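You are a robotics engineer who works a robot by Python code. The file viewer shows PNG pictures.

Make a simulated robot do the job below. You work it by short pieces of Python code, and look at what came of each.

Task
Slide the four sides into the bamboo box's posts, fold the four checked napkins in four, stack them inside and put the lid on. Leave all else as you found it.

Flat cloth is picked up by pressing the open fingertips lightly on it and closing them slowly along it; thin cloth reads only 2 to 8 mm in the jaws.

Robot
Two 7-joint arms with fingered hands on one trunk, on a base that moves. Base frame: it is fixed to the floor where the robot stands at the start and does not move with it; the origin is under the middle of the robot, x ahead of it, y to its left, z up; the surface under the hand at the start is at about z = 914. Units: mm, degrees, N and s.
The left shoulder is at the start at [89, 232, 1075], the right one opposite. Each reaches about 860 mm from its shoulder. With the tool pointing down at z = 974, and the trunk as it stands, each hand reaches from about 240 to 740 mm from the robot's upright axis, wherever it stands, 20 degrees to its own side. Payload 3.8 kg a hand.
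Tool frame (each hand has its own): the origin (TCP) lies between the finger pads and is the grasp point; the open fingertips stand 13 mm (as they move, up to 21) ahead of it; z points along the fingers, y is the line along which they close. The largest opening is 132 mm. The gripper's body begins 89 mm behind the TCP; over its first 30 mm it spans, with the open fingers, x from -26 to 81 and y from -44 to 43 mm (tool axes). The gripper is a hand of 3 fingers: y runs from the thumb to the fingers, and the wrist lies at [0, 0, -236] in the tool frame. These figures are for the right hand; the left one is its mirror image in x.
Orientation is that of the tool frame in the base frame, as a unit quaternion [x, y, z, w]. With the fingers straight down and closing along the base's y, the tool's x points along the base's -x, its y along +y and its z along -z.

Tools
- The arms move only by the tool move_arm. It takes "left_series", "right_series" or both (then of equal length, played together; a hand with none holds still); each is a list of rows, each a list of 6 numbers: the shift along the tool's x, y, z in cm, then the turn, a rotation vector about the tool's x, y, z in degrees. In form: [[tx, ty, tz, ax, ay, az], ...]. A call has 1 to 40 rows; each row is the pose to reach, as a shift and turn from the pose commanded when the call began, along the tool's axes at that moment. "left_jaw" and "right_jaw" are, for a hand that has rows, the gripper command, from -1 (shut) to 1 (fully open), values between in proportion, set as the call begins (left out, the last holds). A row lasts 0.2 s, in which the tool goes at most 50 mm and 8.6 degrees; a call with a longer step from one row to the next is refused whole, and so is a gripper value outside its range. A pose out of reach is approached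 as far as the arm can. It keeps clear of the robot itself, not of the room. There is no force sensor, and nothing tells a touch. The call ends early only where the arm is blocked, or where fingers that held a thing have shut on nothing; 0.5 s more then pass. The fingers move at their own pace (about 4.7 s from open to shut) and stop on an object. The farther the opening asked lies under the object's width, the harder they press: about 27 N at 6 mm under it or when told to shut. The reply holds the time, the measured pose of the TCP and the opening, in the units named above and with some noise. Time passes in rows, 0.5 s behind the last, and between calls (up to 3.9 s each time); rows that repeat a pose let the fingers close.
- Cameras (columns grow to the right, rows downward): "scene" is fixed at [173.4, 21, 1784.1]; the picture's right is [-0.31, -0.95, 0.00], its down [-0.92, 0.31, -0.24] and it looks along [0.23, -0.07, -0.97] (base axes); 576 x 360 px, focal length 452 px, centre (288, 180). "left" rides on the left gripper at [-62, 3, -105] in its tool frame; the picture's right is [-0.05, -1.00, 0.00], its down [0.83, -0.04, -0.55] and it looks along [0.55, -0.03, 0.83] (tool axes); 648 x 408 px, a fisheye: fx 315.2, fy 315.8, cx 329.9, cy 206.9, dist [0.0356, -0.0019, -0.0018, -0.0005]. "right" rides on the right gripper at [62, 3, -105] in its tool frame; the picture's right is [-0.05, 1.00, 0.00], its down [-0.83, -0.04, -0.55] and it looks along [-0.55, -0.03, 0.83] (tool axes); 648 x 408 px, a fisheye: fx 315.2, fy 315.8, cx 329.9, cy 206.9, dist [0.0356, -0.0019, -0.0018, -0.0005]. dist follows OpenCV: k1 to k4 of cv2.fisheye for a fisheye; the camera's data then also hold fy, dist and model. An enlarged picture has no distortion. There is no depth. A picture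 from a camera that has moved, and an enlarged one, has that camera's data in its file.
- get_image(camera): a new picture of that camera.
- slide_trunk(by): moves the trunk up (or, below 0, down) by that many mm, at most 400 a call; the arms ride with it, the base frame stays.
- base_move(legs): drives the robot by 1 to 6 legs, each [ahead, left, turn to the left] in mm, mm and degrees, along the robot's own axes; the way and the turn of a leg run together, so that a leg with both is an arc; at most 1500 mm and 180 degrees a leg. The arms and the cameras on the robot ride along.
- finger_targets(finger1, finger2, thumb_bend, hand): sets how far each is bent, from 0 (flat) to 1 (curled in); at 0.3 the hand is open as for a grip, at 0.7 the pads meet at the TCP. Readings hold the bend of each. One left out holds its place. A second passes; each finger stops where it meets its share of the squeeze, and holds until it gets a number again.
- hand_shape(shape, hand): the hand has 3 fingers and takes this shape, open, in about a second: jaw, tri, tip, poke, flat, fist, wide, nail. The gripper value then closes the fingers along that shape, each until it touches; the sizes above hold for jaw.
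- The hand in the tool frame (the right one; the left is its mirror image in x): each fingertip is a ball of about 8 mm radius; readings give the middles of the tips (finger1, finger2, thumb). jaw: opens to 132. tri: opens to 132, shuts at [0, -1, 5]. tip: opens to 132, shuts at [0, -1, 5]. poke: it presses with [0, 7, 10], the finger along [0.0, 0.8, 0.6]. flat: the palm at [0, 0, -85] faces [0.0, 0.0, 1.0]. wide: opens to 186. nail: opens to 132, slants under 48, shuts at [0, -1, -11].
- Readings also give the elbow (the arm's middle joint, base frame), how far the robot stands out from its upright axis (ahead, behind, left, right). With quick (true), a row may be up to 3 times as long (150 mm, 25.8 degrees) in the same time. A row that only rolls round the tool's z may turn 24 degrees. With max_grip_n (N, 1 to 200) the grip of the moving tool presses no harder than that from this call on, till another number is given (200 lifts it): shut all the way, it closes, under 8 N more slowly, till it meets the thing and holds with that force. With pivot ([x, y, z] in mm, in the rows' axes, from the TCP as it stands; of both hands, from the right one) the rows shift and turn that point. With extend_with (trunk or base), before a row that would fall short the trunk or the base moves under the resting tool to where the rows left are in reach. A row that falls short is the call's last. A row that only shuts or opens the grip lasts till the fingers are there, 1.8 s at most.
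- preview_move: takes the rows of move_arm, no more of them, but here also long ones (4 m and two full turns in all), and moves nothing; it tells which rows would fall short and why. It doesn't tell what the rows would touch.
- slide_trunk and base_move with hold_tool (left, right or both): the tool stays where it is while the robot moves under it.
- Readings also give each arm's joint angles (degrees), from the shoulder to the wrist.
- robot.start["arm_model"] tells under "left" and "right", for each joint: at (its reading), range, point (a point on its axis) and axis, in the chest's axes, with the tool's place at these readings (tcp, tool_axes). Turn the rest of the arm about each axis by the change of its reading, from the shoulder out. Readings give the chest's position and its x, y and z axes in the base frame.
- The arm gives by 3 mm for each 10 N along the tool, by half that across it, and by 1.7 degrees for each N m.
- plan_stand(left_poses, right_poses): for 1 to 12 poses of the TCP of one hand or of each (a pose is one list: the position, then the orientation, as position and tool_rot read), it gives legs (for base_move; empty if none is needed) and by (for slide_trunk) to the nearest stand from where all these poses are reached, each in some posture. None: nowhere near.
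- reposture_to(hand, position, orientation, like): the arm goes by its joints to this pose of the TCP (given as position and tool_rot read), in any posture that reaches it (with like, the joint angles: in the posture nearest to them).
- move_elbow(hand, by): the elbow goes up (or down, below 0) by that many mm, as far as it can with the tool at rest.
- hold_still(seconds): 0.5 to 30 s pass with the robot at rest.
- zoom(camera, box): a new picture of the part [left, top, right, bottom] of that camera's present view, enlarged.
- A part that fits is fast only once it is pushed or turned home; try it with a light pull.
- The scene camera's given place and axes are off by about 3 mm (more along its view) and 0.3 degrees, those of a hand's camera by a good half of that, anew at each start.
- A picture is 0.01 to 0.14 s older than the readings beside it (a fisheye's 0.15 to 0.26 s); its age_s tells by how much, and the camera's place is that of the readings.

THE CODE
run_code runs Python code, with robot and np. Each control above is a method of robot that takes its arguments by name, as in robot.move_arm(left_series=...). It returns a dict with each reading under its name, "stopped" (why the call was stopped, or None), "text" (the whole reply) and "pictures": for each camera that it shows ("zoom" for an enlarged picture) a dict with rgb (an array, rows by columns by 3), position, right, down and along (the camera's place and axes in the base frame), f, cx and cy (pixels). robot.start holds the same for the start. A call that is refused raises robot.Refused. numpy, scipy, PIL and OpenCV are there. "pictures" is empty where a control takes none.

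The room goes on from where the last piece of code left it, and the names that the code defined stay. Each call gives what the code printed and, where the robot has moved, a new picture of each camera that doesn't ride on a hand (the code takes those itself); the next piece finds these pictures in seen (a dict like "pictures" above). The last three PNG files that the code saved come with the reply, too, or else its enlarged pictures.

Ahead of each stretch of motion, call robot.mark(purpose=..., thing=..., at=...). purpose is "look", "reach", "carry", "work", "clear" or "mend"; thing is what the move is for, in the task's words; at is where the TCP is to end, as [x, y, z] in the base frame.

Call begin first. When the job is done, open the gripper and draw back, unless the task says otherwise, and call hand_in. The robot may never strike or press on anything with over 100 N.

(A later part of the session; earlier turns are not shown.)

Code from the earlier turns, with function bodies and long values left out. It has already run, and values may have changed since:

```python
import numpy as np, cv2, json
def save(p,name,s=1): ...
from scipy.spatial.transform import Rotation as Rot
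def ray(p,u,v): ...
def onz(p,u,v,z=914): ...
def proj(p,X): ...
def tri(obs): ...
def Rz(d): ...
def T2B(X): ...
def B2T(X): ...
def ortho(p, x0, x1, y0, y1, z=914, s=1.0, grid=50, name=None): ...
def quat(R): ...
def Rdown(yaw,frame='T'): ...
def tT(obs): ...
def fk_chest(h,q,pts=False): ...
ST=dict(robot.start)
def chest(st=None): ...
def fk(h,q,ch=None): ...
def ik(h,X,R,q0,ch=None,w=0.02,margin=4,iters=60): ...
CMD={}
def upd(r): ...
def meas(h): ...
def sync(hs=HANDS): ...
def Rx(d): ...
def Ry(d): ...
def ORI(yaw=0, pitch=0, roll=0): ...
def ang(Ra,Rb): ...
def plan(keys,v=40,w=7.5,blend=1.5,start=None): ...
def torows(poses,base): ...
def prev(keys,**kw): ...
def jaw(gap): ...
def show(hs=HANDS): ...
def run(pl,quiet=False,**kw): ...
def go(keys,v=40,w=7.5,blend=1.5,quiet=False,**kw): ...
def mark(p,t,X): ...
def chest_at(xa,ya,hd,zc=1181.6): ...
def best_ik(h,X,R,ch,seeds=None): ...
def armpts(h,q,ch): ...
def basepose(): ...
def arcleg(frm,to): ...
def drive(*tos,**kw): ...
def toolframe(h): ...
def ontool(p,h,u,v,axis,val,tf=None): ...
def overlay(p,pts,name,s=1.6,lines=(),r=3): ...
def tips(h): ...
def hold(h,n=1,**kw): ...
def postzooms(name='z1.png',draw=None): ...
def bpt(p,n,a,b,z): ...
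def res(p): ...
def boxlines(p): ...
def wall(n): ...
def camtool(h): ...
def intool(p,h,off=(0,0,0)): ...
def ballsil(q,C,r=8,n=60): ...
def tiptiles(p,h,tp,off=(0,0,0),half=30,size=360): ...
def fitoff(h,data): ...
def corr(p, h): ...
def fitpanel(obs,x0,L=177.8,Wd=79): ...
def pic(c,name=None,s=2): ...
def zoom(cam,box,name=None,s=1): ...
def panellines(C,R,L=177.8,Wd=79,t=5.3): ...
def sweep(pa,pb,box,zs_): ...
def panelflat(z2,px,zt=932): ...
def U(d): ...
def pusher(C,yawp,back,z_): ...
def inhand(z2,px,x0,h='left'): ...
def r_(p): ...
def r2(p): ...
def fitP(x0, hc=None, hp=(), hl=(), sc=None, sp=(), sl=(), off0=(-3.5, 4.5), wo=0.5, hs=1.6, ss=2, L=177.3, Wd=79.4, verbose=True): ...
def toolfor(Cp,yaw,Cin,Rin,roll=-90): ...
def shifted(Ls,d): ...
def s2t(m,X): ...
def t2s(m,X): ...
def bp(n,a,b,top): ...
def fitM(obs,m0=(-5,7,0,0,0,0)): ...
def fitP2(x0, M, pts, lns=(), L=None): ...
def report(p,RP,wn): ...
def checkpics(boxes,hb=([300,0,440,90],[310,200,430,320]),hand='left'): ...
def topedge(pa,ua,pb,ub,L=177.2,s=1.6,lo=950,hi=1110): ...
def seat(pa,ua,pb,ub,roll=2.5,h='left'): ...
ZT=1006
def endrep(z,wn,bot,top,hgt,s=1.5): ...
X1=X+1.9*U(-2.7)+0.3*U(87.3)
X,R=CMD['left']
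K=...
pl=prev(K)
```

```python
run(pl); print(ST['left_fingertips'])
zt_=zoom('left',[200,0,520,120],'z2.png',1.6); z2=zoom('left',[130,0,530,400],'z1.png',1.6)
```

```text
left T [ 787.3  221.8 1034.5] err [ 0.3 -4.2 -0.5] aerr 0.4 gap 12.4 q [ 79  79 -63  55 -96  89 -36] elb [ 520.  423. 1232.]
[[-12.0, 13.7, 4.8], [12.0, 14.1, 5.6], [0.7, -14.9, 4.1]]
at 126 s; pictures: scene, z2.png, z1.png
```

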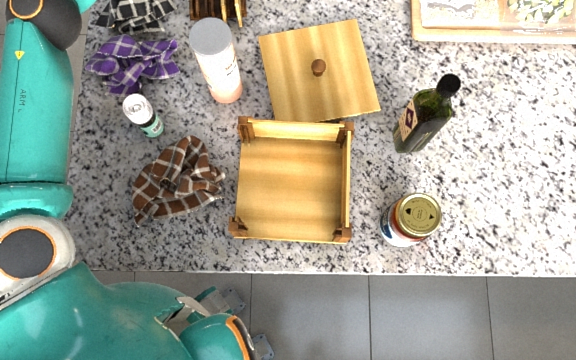

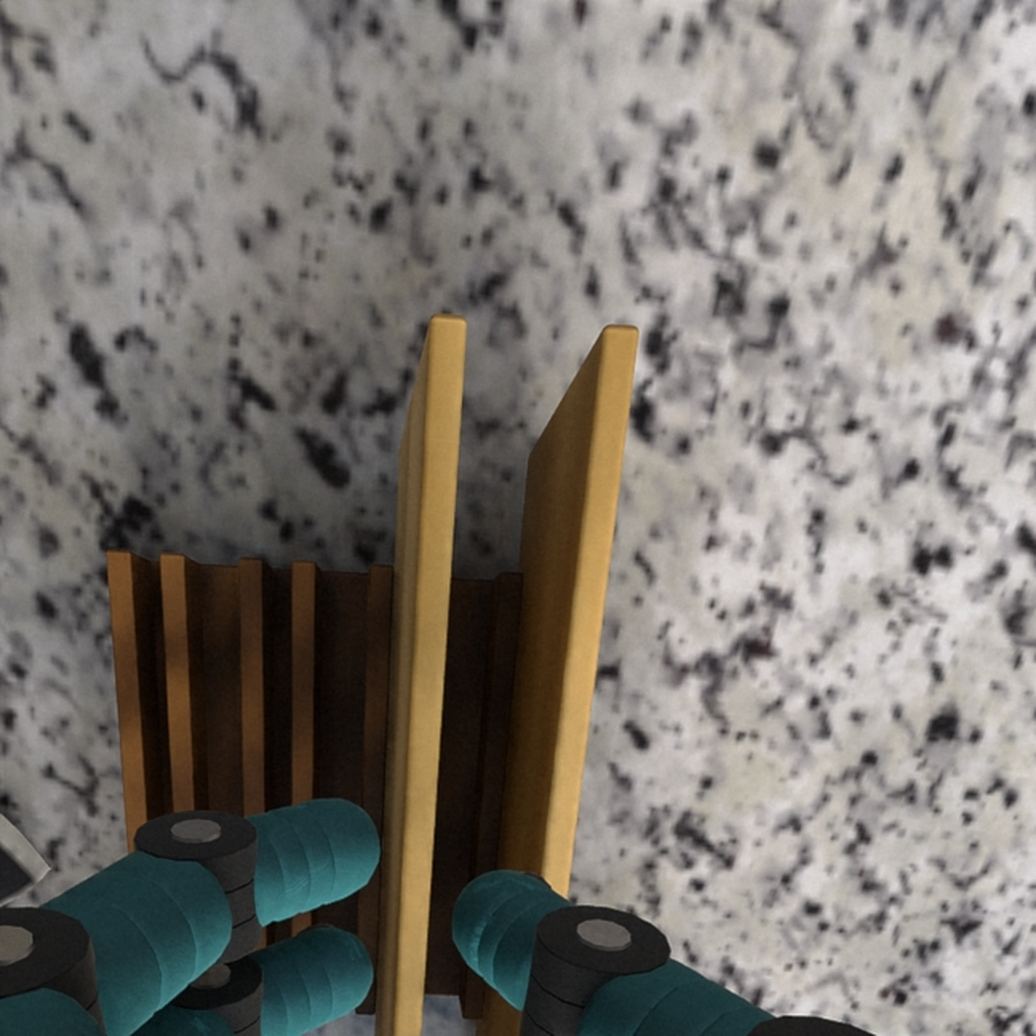

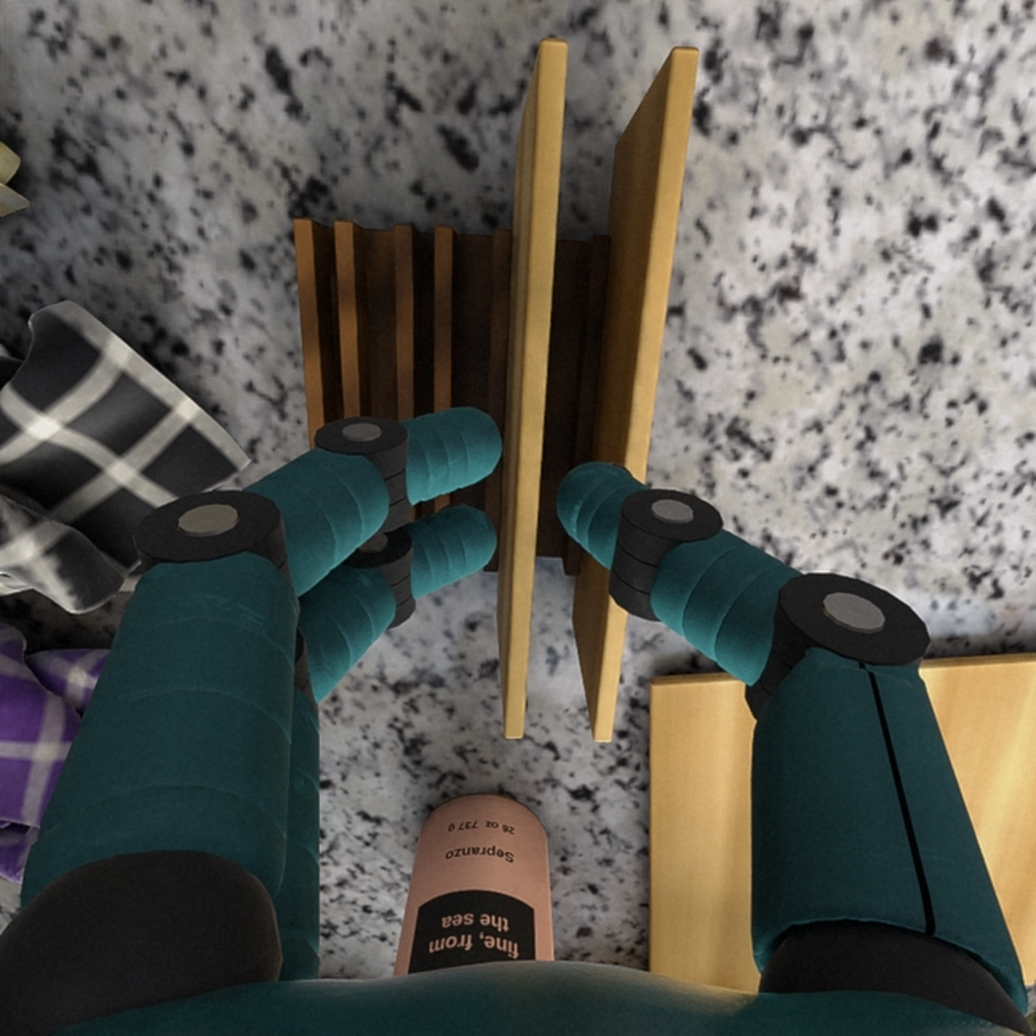

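```python
sync(['left'])
C3,y3=topedge(z2,(513,737),z2,(553,42)); C4,y4=topedge(z2,(602,740),z2,(684,50)); print(C3,y3,C4,y4)
Rg=ORI(y3,13); xg=C3[0]-0.9
K=[dict(left=((xg,C3[1]+3.3,C3[2]+19),Rg),v=12),dict(left=((xg,C3[1]+3.3,C3[2]),Rg),v=8),dict(left=((xg,C4[1]+34.5,C3[2]-10.5),Rg),v=4),dict(left=((xg,C4[1]+34.5,C3[2]-13),Rg),v=3)]
pl=prev(K,blend=.7); print([k['left'][0] for k in K])
```

```text
[789.7 220.4 999.5] 4.586298802494547 [792.  192.8 999.6] 4.737166661548515
9 rows: every row is in reach
[(np.float64(788.7981326918507), np.float64(223.71350707007642), np.float64(1018.4808161670248)), (np.float64(788.7981326918507), np.float64(223.71350707007642), np.float64(999.4808161670248)), (np.float64(788.7981326918507), np.float64(227.25582947673297), np.float64(988.9808161670248)), (np.float64(788.7981326918507), np.float64(227.25582947673297), np.float64(986.4808161670248))]
at 126 s; pictures: scene
```

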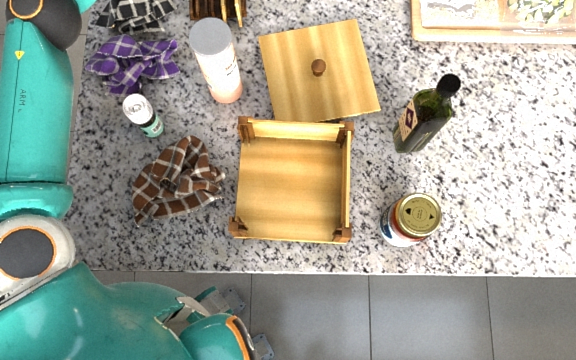

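```python
run(pl)
assert meas('left')[0][2]-CMD['left'][0][2]<2
hold('left',1,left_jaw=-1,max_grip_n=12); print(ST['left_fingertips'])
X,R=CMD['left']
mark('carry','third side',X+[-6,0,42])
go([dict(left=(X+[0,0,28],None),v=9),dict(left=(X+[-6,0,42],None),v=9)],blend=2); print(ST['left_fingertips'])
zt_=zoom('left',[200,0,520,120],'z2.png',1.6); z2=zoom('left',[130,0,530,400],'z1.png',1.6)
```

```text
left T [788.7 228.2 987.7] err [-0.1  1.   1.2] aerr 0.3 gap 13.2 q [ 73  80 -63  58 -96  82 -34] elb [ 522.  434. 1214.]
left T [788.7 228.  986.1] err [-0.   0.7 -0.4] aerr 0.2 gap 3.0 q [ 73  80 -63  58 -96  82 -34] elb [ 522.  434. 1214.]
[[-11.8, 9.5, 4.7], [11.9, 8.8, 4.9], [-0.1, -9.9, 4.2]]
left T [ 783.   228.2 1028.2] err [ 0.2  1.  -0.3] aerr 0.3 gap 3.0 q [ 77  81 -63  59 -96  87 -34] elb [ 520.  436. 1230.]
[[-11.8, 9.5, 4.7], [11.5, 7.8, 5.0], [-0.1, -9.9, 4.2]]
at 131 s; pictures: scene, z2.png, z1.png
```

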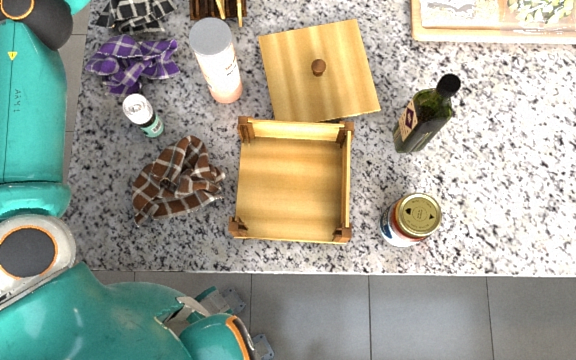

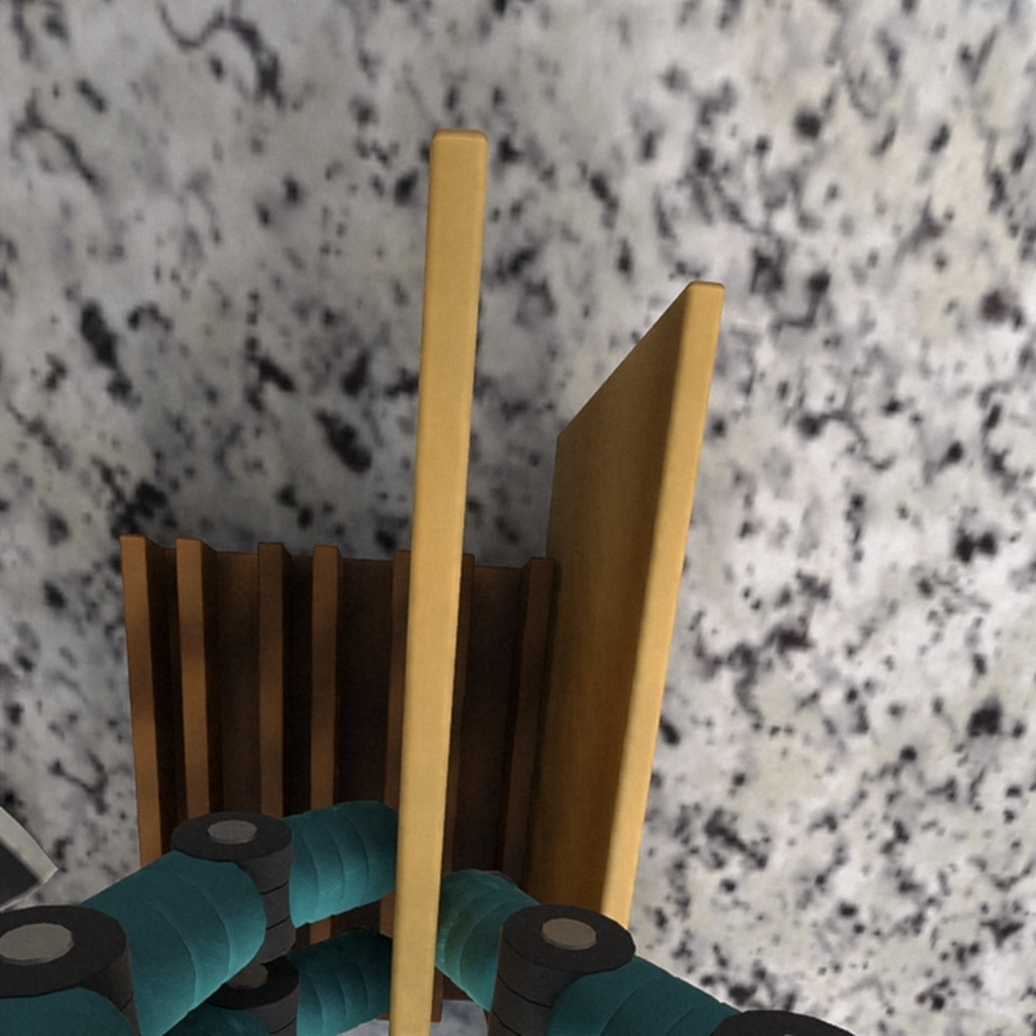

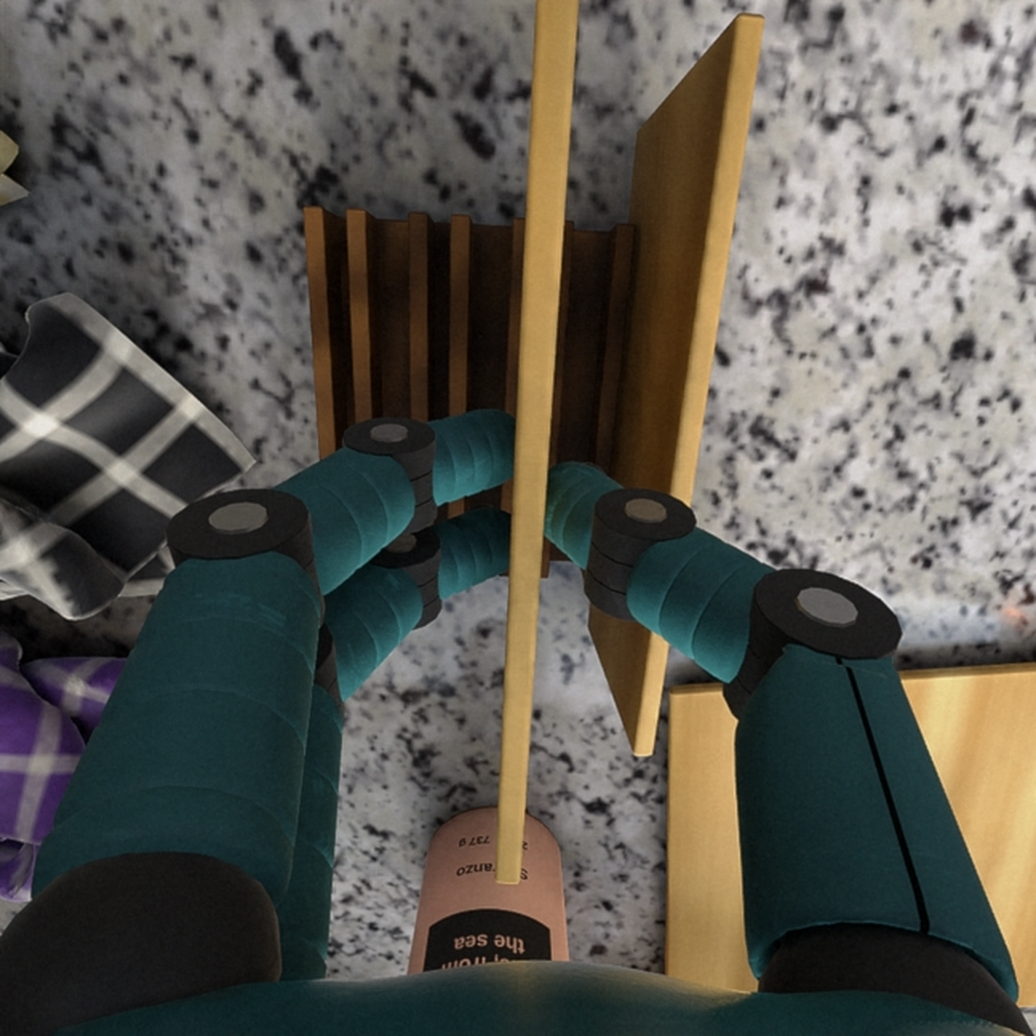

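```python
Cin,Rin=seat(z2,(508,882),zt_,(459,136))
OFFT=np.array([-4,5,0])
W=wall('N'); Ch=W+OFFT+[0,0,ZT+10+39.3]; T1=toolfor(Ch,-92.7,Cin,Rin); print(T1[0])
zc=T1[0][2]+7; Rq=lambda y: toolfor(Ch,y,Cin,Rin)[1]
K=[dict(left=((765,222,zc),None)),dict(left=((700,115,zc),Rq(0))),dict(left=((570,50,zc),Rq(-22))),dict(left=(T1[0]+[18,-2,5],T1[1])),dict(left=T1,v=8)]
pl=prev(K,v=26,w=5.5,blend=3)
```

```text
top [ 1.1  0.  14.6] yaw 4.782438781590073 lean -2.550296495478735 Cin [ 4.6 -1.8 24.2]
[ 257.1   79.3 1080. ]
31 rows: every row is in reach
at 131 s; pictures: scene
```

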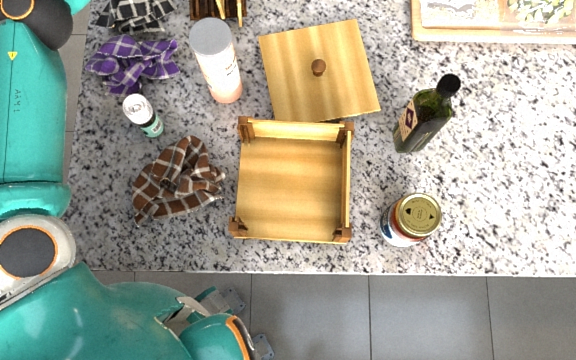

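```python
mark('carry','third side',T1[0])
run(pl); print(ST['left_fingertips'])
Zs,Zh=checkpics([[205,203,269,253],[320,208,384,258]],hb=([200,0,520,120],[130,0,530,400]))
```

```text
left T [ 257.7   77.5 1077.3] err [ 0.6 -1.8 -2.7] aerr 0.2 gap 3.0 q [ 94  58 -55 131 -84  94 -33] elb [ 494.  296. 1253.]
[[-11.8, 9.5, 4.7], [11.5, 7.8, 5.0], [-0.1, -9.9, 4.2]]
at 137 s; pictures: scene, z2.png, z1.png
```

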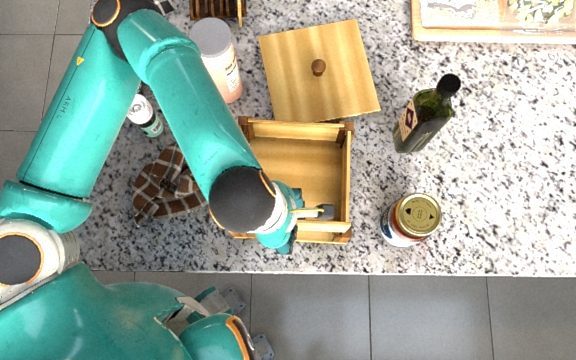

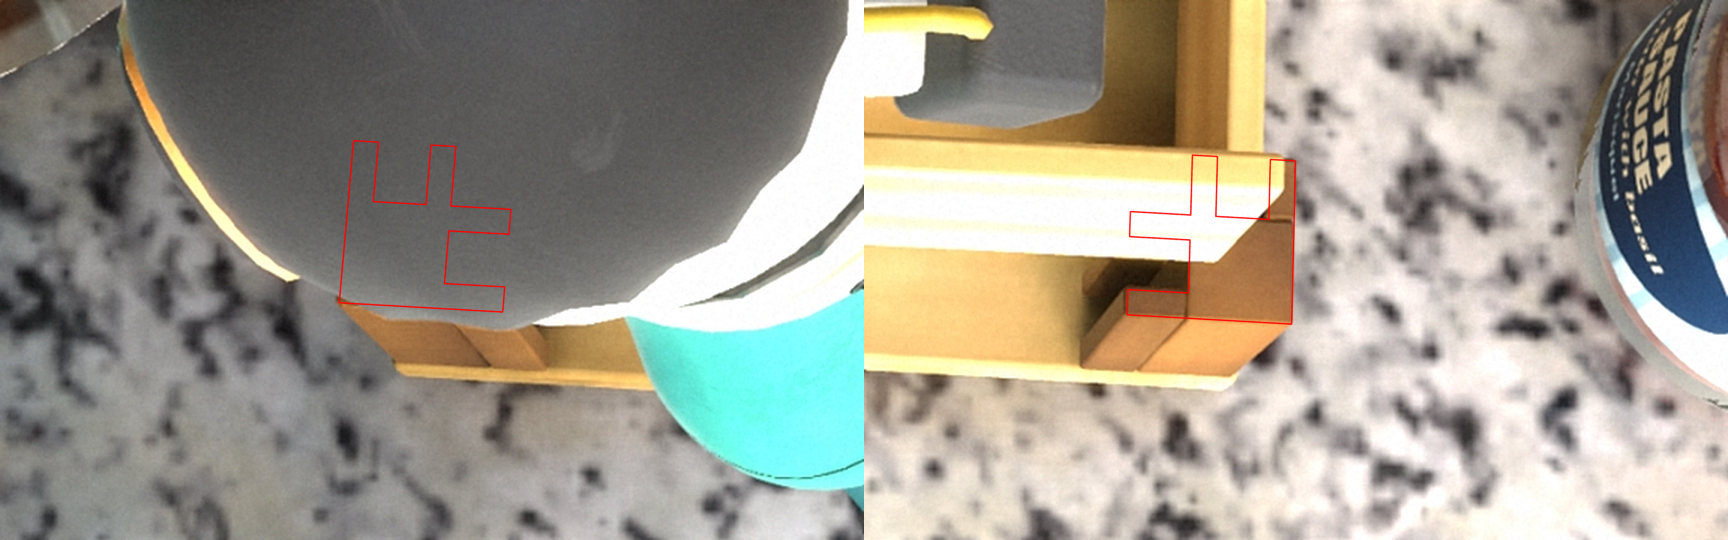

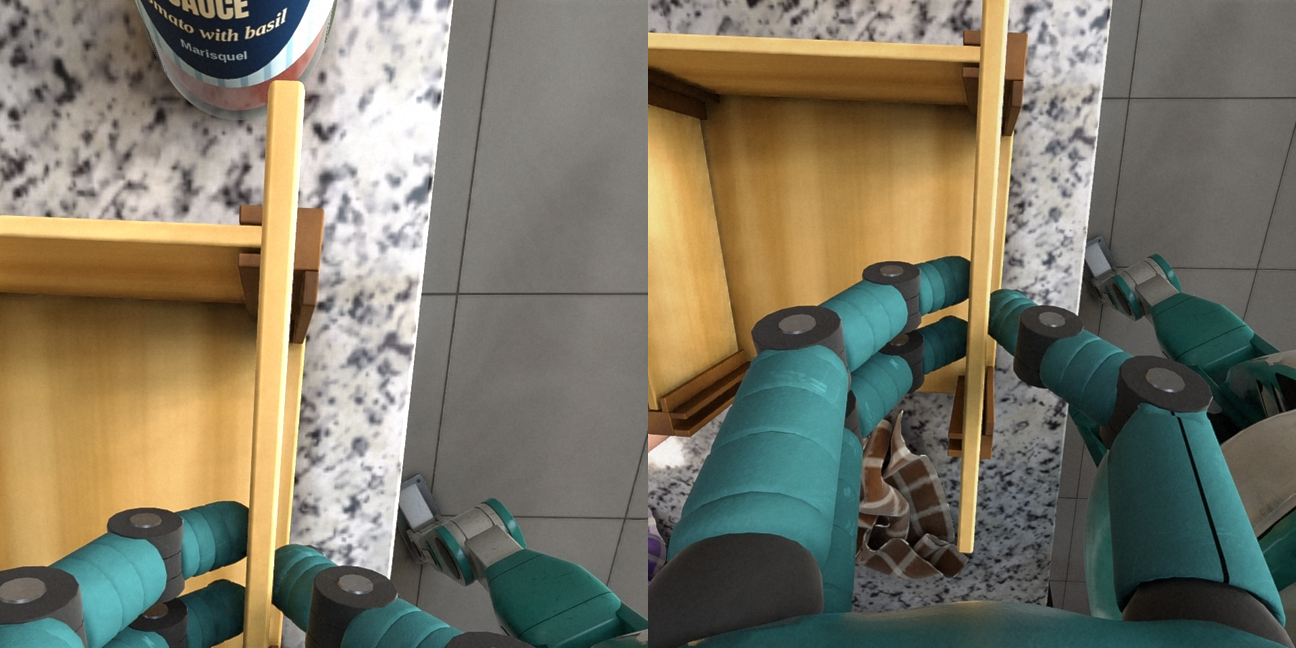

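```python
endrep(Zs[1],'N',(1219-864,262.5),(1286-864,190),7.3)
endrep(Zs[1],'N',(0,246),(0,171),7.3)
Cin2,Rin2=seat(Zh[1],((965.5-648)*1.6,551*1.6),Zh[0],(287*1.6,85*1.6))
```

```text
bot along -94.0 across 0.1
top along -94.0 across -0.4
bot along -37.6 across 0.7
top along -33.5 across 0.3
top [-0.8 -1.1 14.6] yaw -92.53868603544996 lean 0.1714660784377418 Cin [ 4.5 -1.8 24.3]
at 137 s; pictures: none, as the robot has not moved
```

```python
X,R=CMD['left']
mark('work','third side',meas('left')[0]+[-2,5,-87])
X1=X+5.1*U(87.3)+2.0*U(177.3); R1_=Rz(-0.35)@R
go([dict(left=(X1+[0,0,-2],R1_),v=4),dict(left=(X1+[0,0,-4],R1_),n=1.5),dict(left=(X1+[0,0,-17],R1_),v=3)],blend=1)
Zs,Zh=checkpics([[205,203,269,253],[320,208,384,258]],hb=([200,0,520,120],[130,0,530,400]))
```

```text
left T [ 255.7   82.6 1059.4] err [ 0.4 -1.9 -3.6] aerr 0.5 gap 3.0 q [ 92  58 -56 133 -86  93 -32] elb [ 496.  297. 1243.]
at 139 s; pictures: scene, z2.png, z1.png
```

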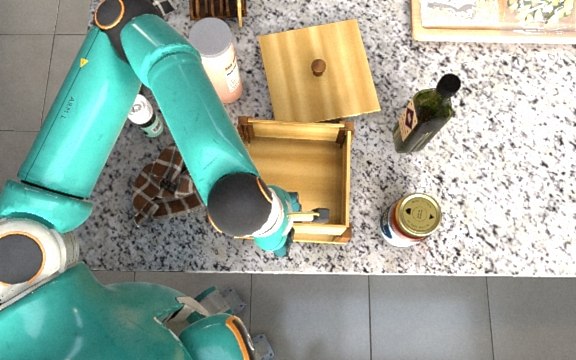

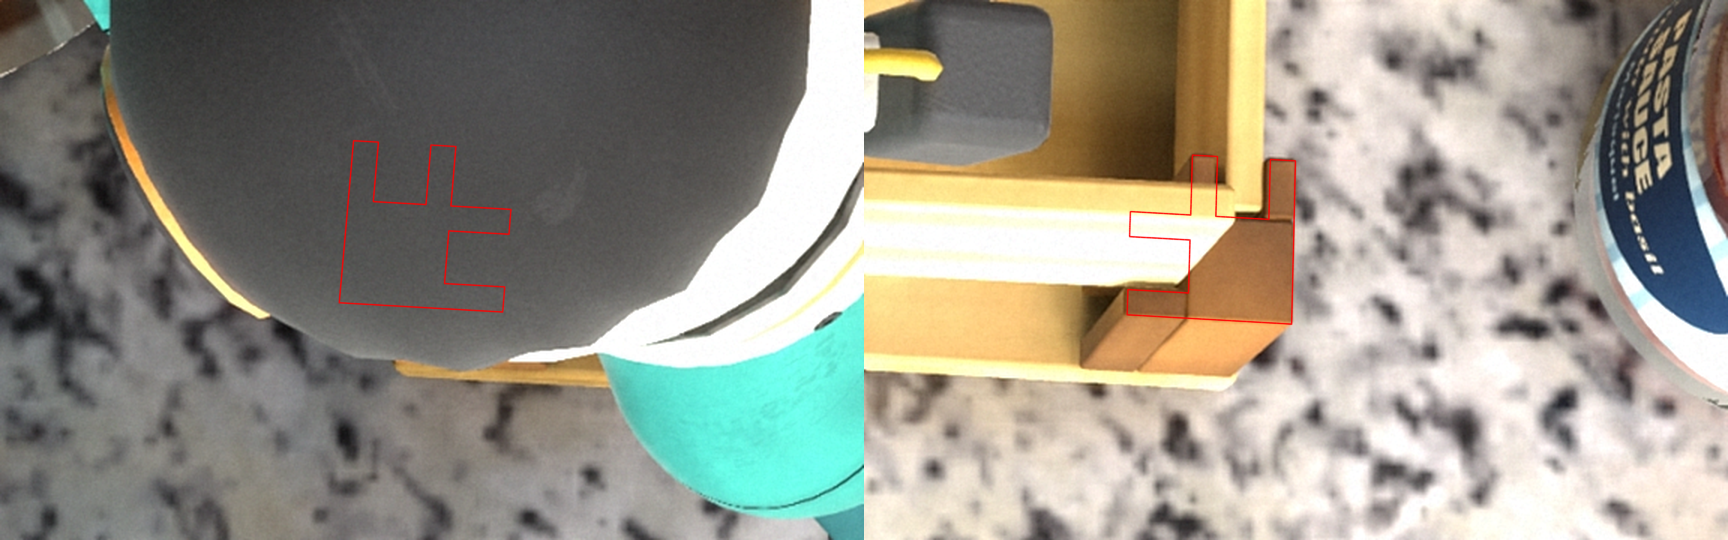

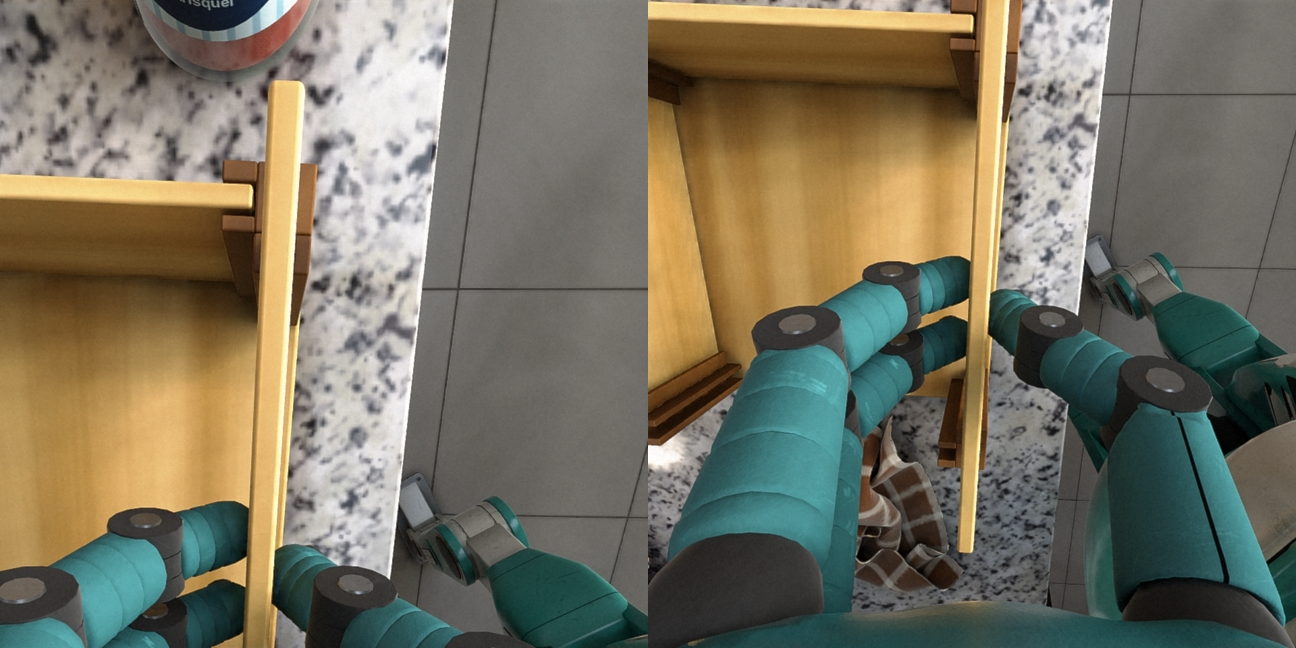

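```python
X,R=CMD['left']
go([dict(left=((X[0],X[1],999),None),v=11),dict(left=((X[0],X[1],992.3),None),v=3)],blend=1)
Zs,Zh=checkpics([[205,203,269,253],[320,208,384,258]],hb=([200,0,520,120],[130,0,530,400]))
```

```text
left T [255.9  83.3 990.6] err [ 0.6 -1.1 -1.7] aerr 0.4 gap 3.0 q [ 85  56 -64 136 -98  89 -30] elb [ 499.  298. 1203.]
at 142 s; pictures: scene, z2.png, z1.png
```

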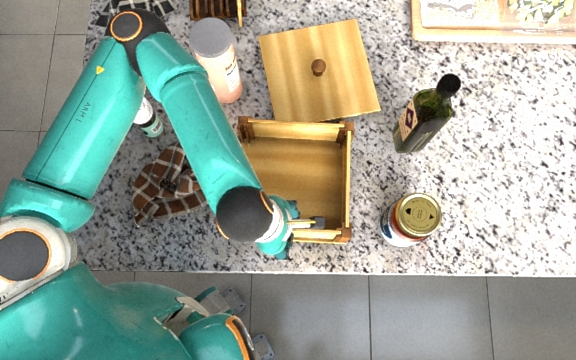

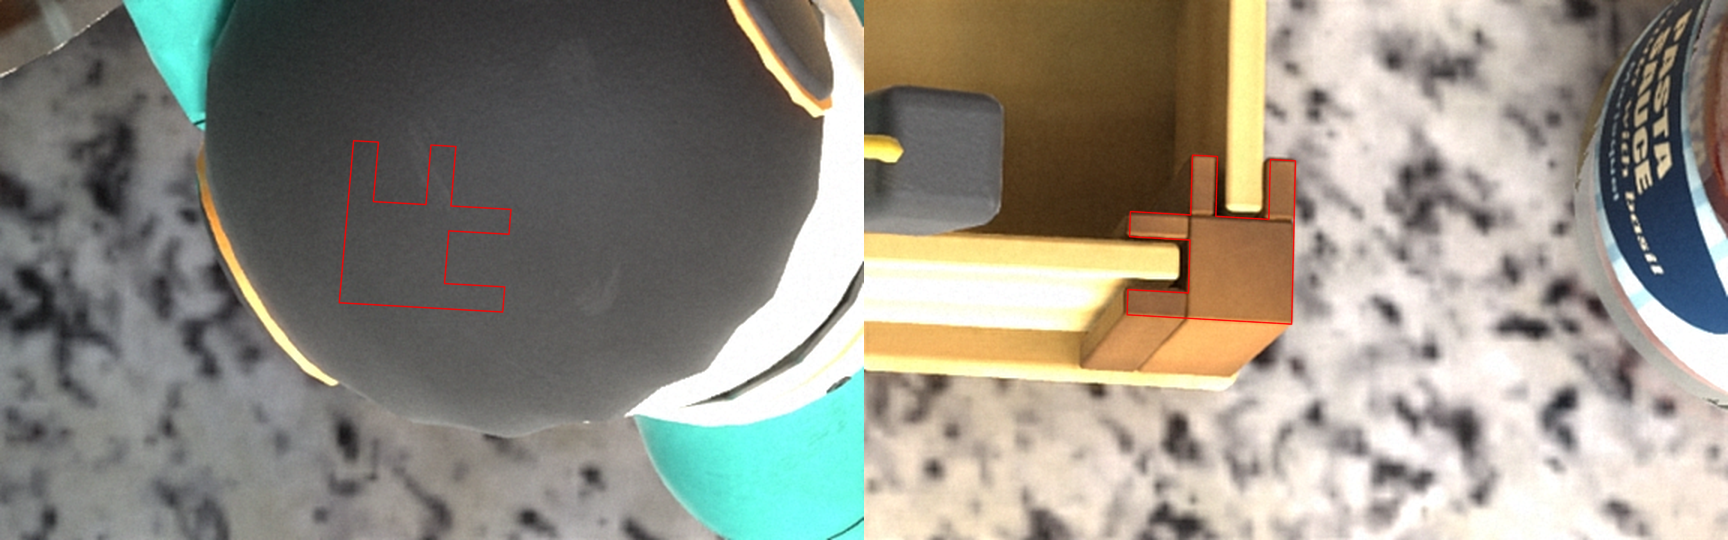

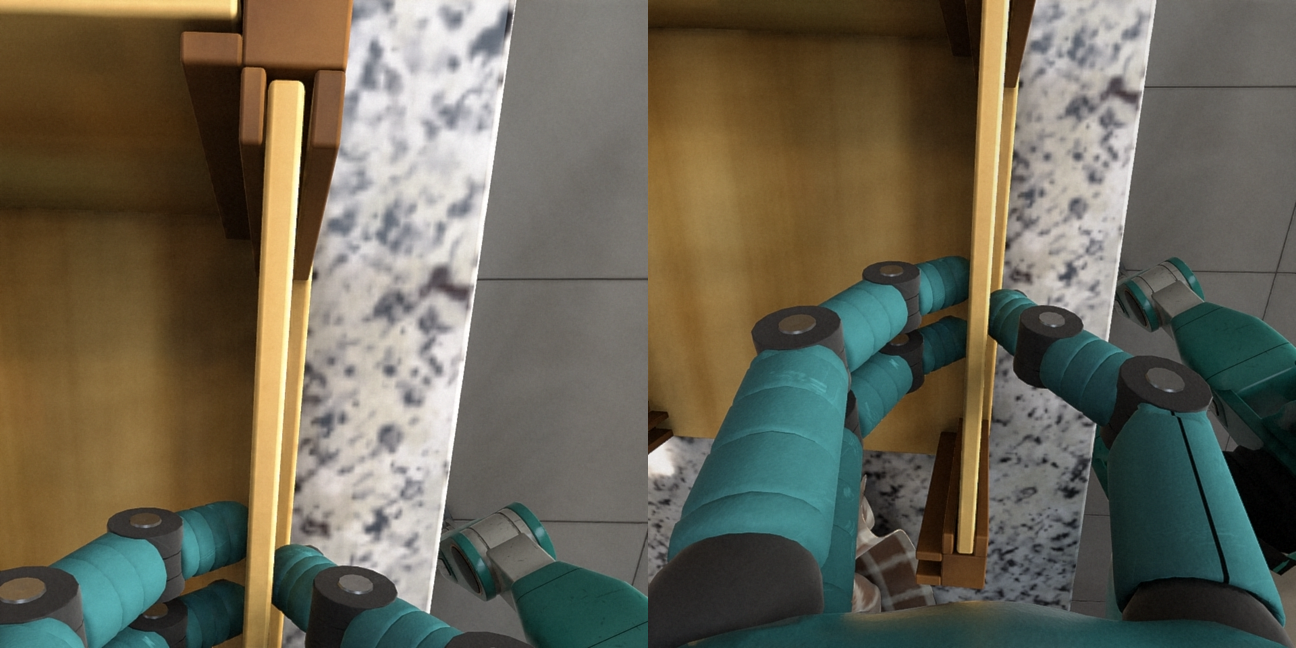

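```python
X,R=CMD['left']; CMD['left']=(X+[0.5,-1.7,-3.3],meas('left')[1]); X,R=CMD['left']
K=[dict(left=(X+[0,0,1.5],None),n=2),dict(left=(X+[0,0,50],None),v=22),dict(left=((400,70,1075),ORI(-45,12))),dict(left=((585,60,1075),ORI(-5,14))),dict(left=((715,125,1068),ORI(3,16))),dict(left=((786,191,1045),ORI(4.7,16)),v=30),dict(left=((786,191,1035),None),v=6)]
pl=prev(K,w=8.4)
mark('reach','fourth side',(786,191,1035))
run(pl,left_jaw=jaw(20)); sync(['left'])
z2=zoom('left',[130,0,530,400],'z1.png',1.6)
```

```text
25 rows: every row is in reach
left T [ 786.6  189.  1037.6] err [ 0.6 -2.   2.6] aerr 0.6 gap 20.6 q [  82   76  -65   55 -100   87  -33] elb [ 521.  403. 1231.]
at 148 s; pictures: scene, z1.png
```

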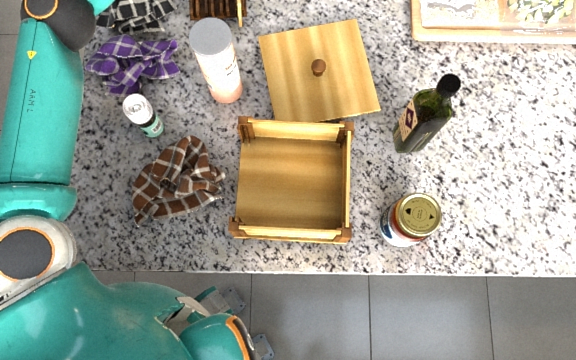

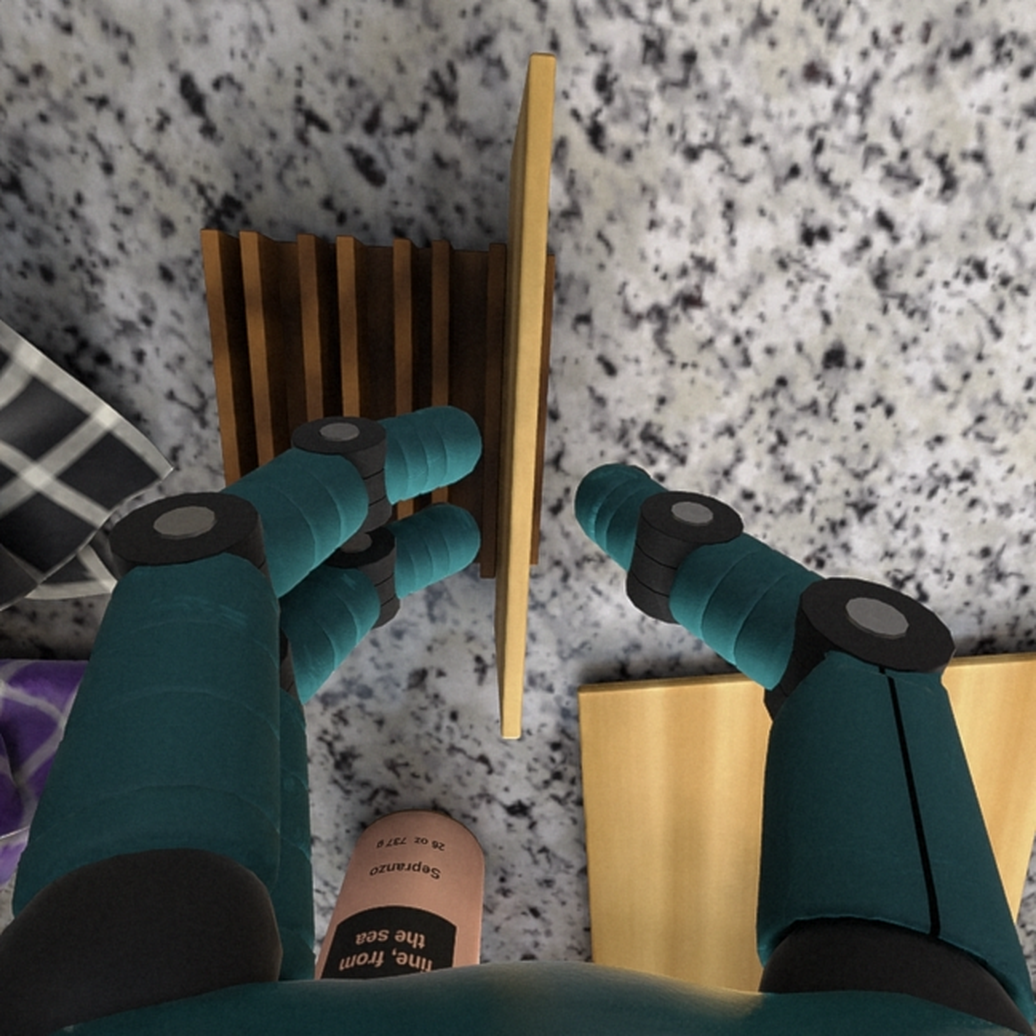

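```python
C4,y4=topedge(z2,(511,736),z2,(543,56)); print(C4,y4)
Rg=ORI(y4,16); xg=C4[0]-1.2
go([dict(left=((xg,C4[1]+2.5,C4[2]+15),Rg),v=14),dict(left=((xg,C4[1]+4,C4[2]-19),Rg),v=10)],blend=1)
assert meas('left')[0][2]-CMD['left'][0][2]<2
hold('left',1,left_jaw=-1,max_grip_n=12); print(ST['left_fingertips'])
X,R=CMD['left']
mark('carry','fourth side',X+[-6,0,42])
go([dict(left=(X+[0,0,28],None),v=9),dict(left=(X+[-6,0,42],None),v=9)],blend=2); print(ST['left_fingertips'])
zt_=zoom('left',[200,0,520,120],'z2.png',1.6); z2=zoom('left',[130,0,530,400],'z1.png',1.6)
```

```text
[792.3 189.1 998.7] 4.5900984080212535
left T [790.2 193.3 978.9] err [-0.9  0.2 -0.8] aerr 0.3 gap 20.6 q [ 76  75 -65  56 -99  81 -31] elb [ 522.  408. 1207.]
left T [790.4 193.1 979.1] err [-0.7  0.  -0.6] aerr 0.3 gap 1.4 q [ 76  75 -65  56 -99  81 -31] elb [ 523.  407. 1207.]
[[-12.1, 8.3, 4.9], [12.6, 7.2, 4.6], [0.3, -9.5, 3.8]]
left T [ 784.6  191.8 1021.1] err [-0.5 -1.3 -0.6] aerr 0.3 gap 1.2 q [  79   76  -64   57 -100   86  -31] elb [ 522.  409. 1225.]
[[-12.1, 8.3, 4.9], [12.6, 7.2, 4.6], [0.3, -9.5, 3.8]]
at 153 s; pictures: scene, z2.png, z1.png
```

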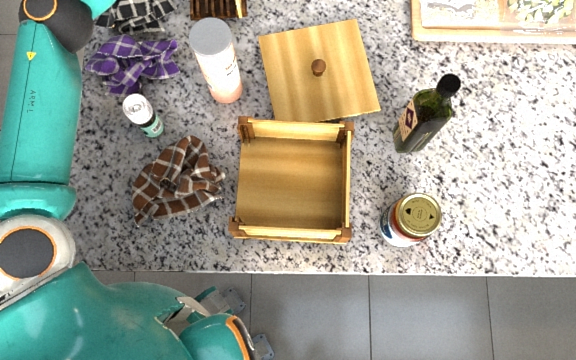

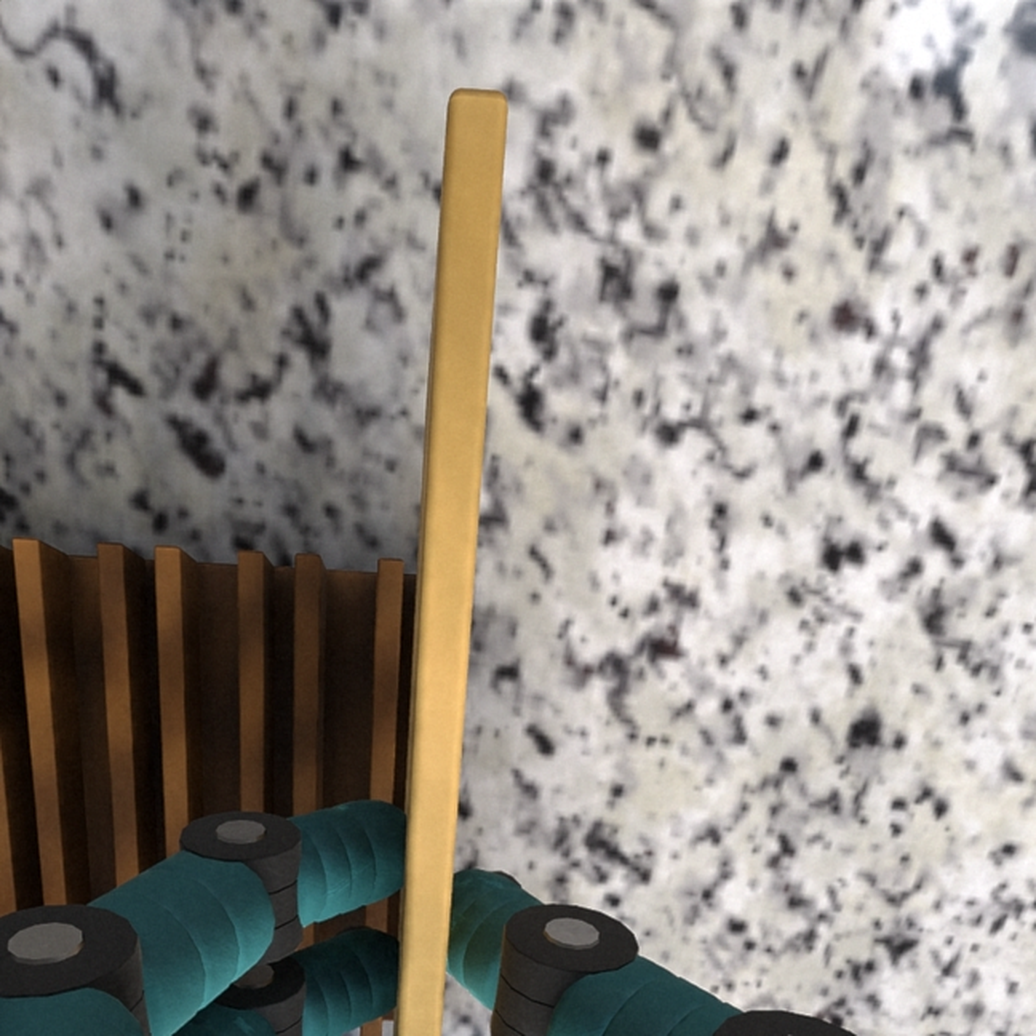

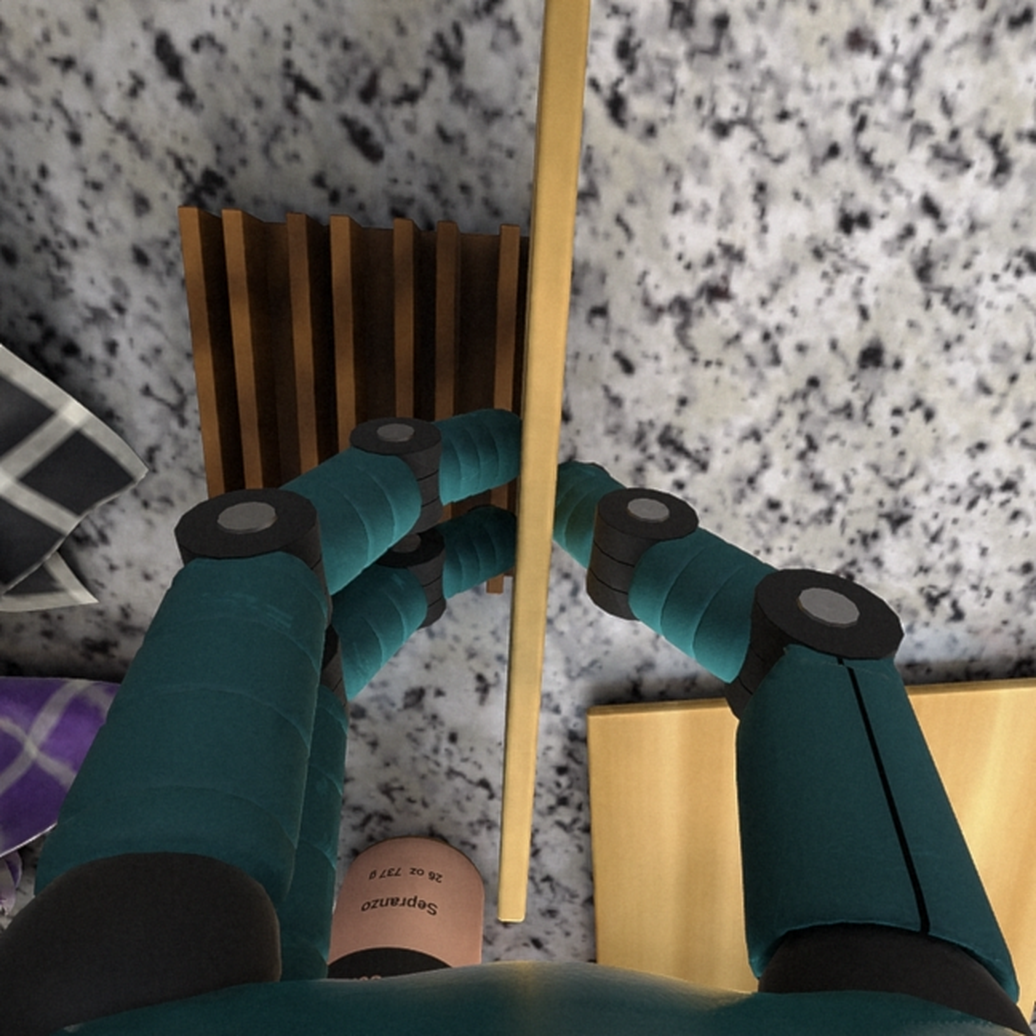

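```python
sync(['left'])
Cin,Rin=seat(z2,(511,920),zt_,(479,95))
Rc_=Rot.from_euler('x',2.4,degrees=True).as_matrix(); X,R=meas('left')
top=Cin-39.3*Rin[:,1]; Rin=Rin@Rc_; Cin=top+39.3*Rin[:,1]; print('lean',np.degrees(np.arcsin((R@Rin)[:,1]@U(94.6))))
OFFT=np.array([-4,8,0])
W=wall('L'); Ch=W+OFFT+[0,0,ZT+11+39.3]; T1=toolfor(Ch,-2.7,Cin,Rin); print(T1[0])
zc=T1[0][2]+8
K=[dict(left=((760,175,zc),None)),dict(left=((690,105,zc),T1[1])),dict(left=((570,70,zc),None)),dict(left=((420,100,zc),None)),dict(left=(T1[0]+[12,-8,5],T1[1])),dict(left=T1,v=7)]
pl=prev(K,v=26,blend=3); _=prev(K+[dict(left=(T1[0]-[0,0,92],None))],v=26,blend=3)
```

```text
top [ 1.7 -0.9 21.8] yaw 4.710405521865151 lean -3.6054433058358843 Cin [ 3.2 -3.5 17.2]
lean -1.205441067542201
[ 357.7  176.5 1073.8]
26 rows: every row is in reach
30 rows: every row is in reach
at 153 s; pictures: scene
```

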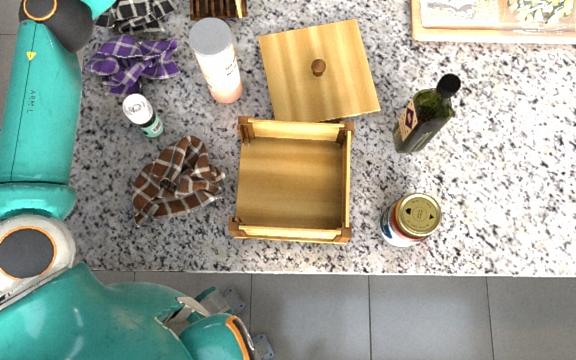

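```python
mark('carry','fourth side',T1[0])
run(pl); print(ST['left_fingertips'])
Zs,Zh=checkpics([[210,100,274,150],[200,203,264,253]],hb=([200,0,520,120],[130,0,530,400]))
```

```text
left T [ 358.   177.3 1074.2] err [0.4 0.8 0.4] aerr 0.2 gap 1.2 q [100  75 -66 138 -77 102  47] elb [ 507.  385. 1294.]
[[-12.1, 8.3, 4.9], [11.8, 8.9, 6.3], [0.3, -9.5, 3.8]]
at 159 s; pictures: scene, z2.png, z1.png
```

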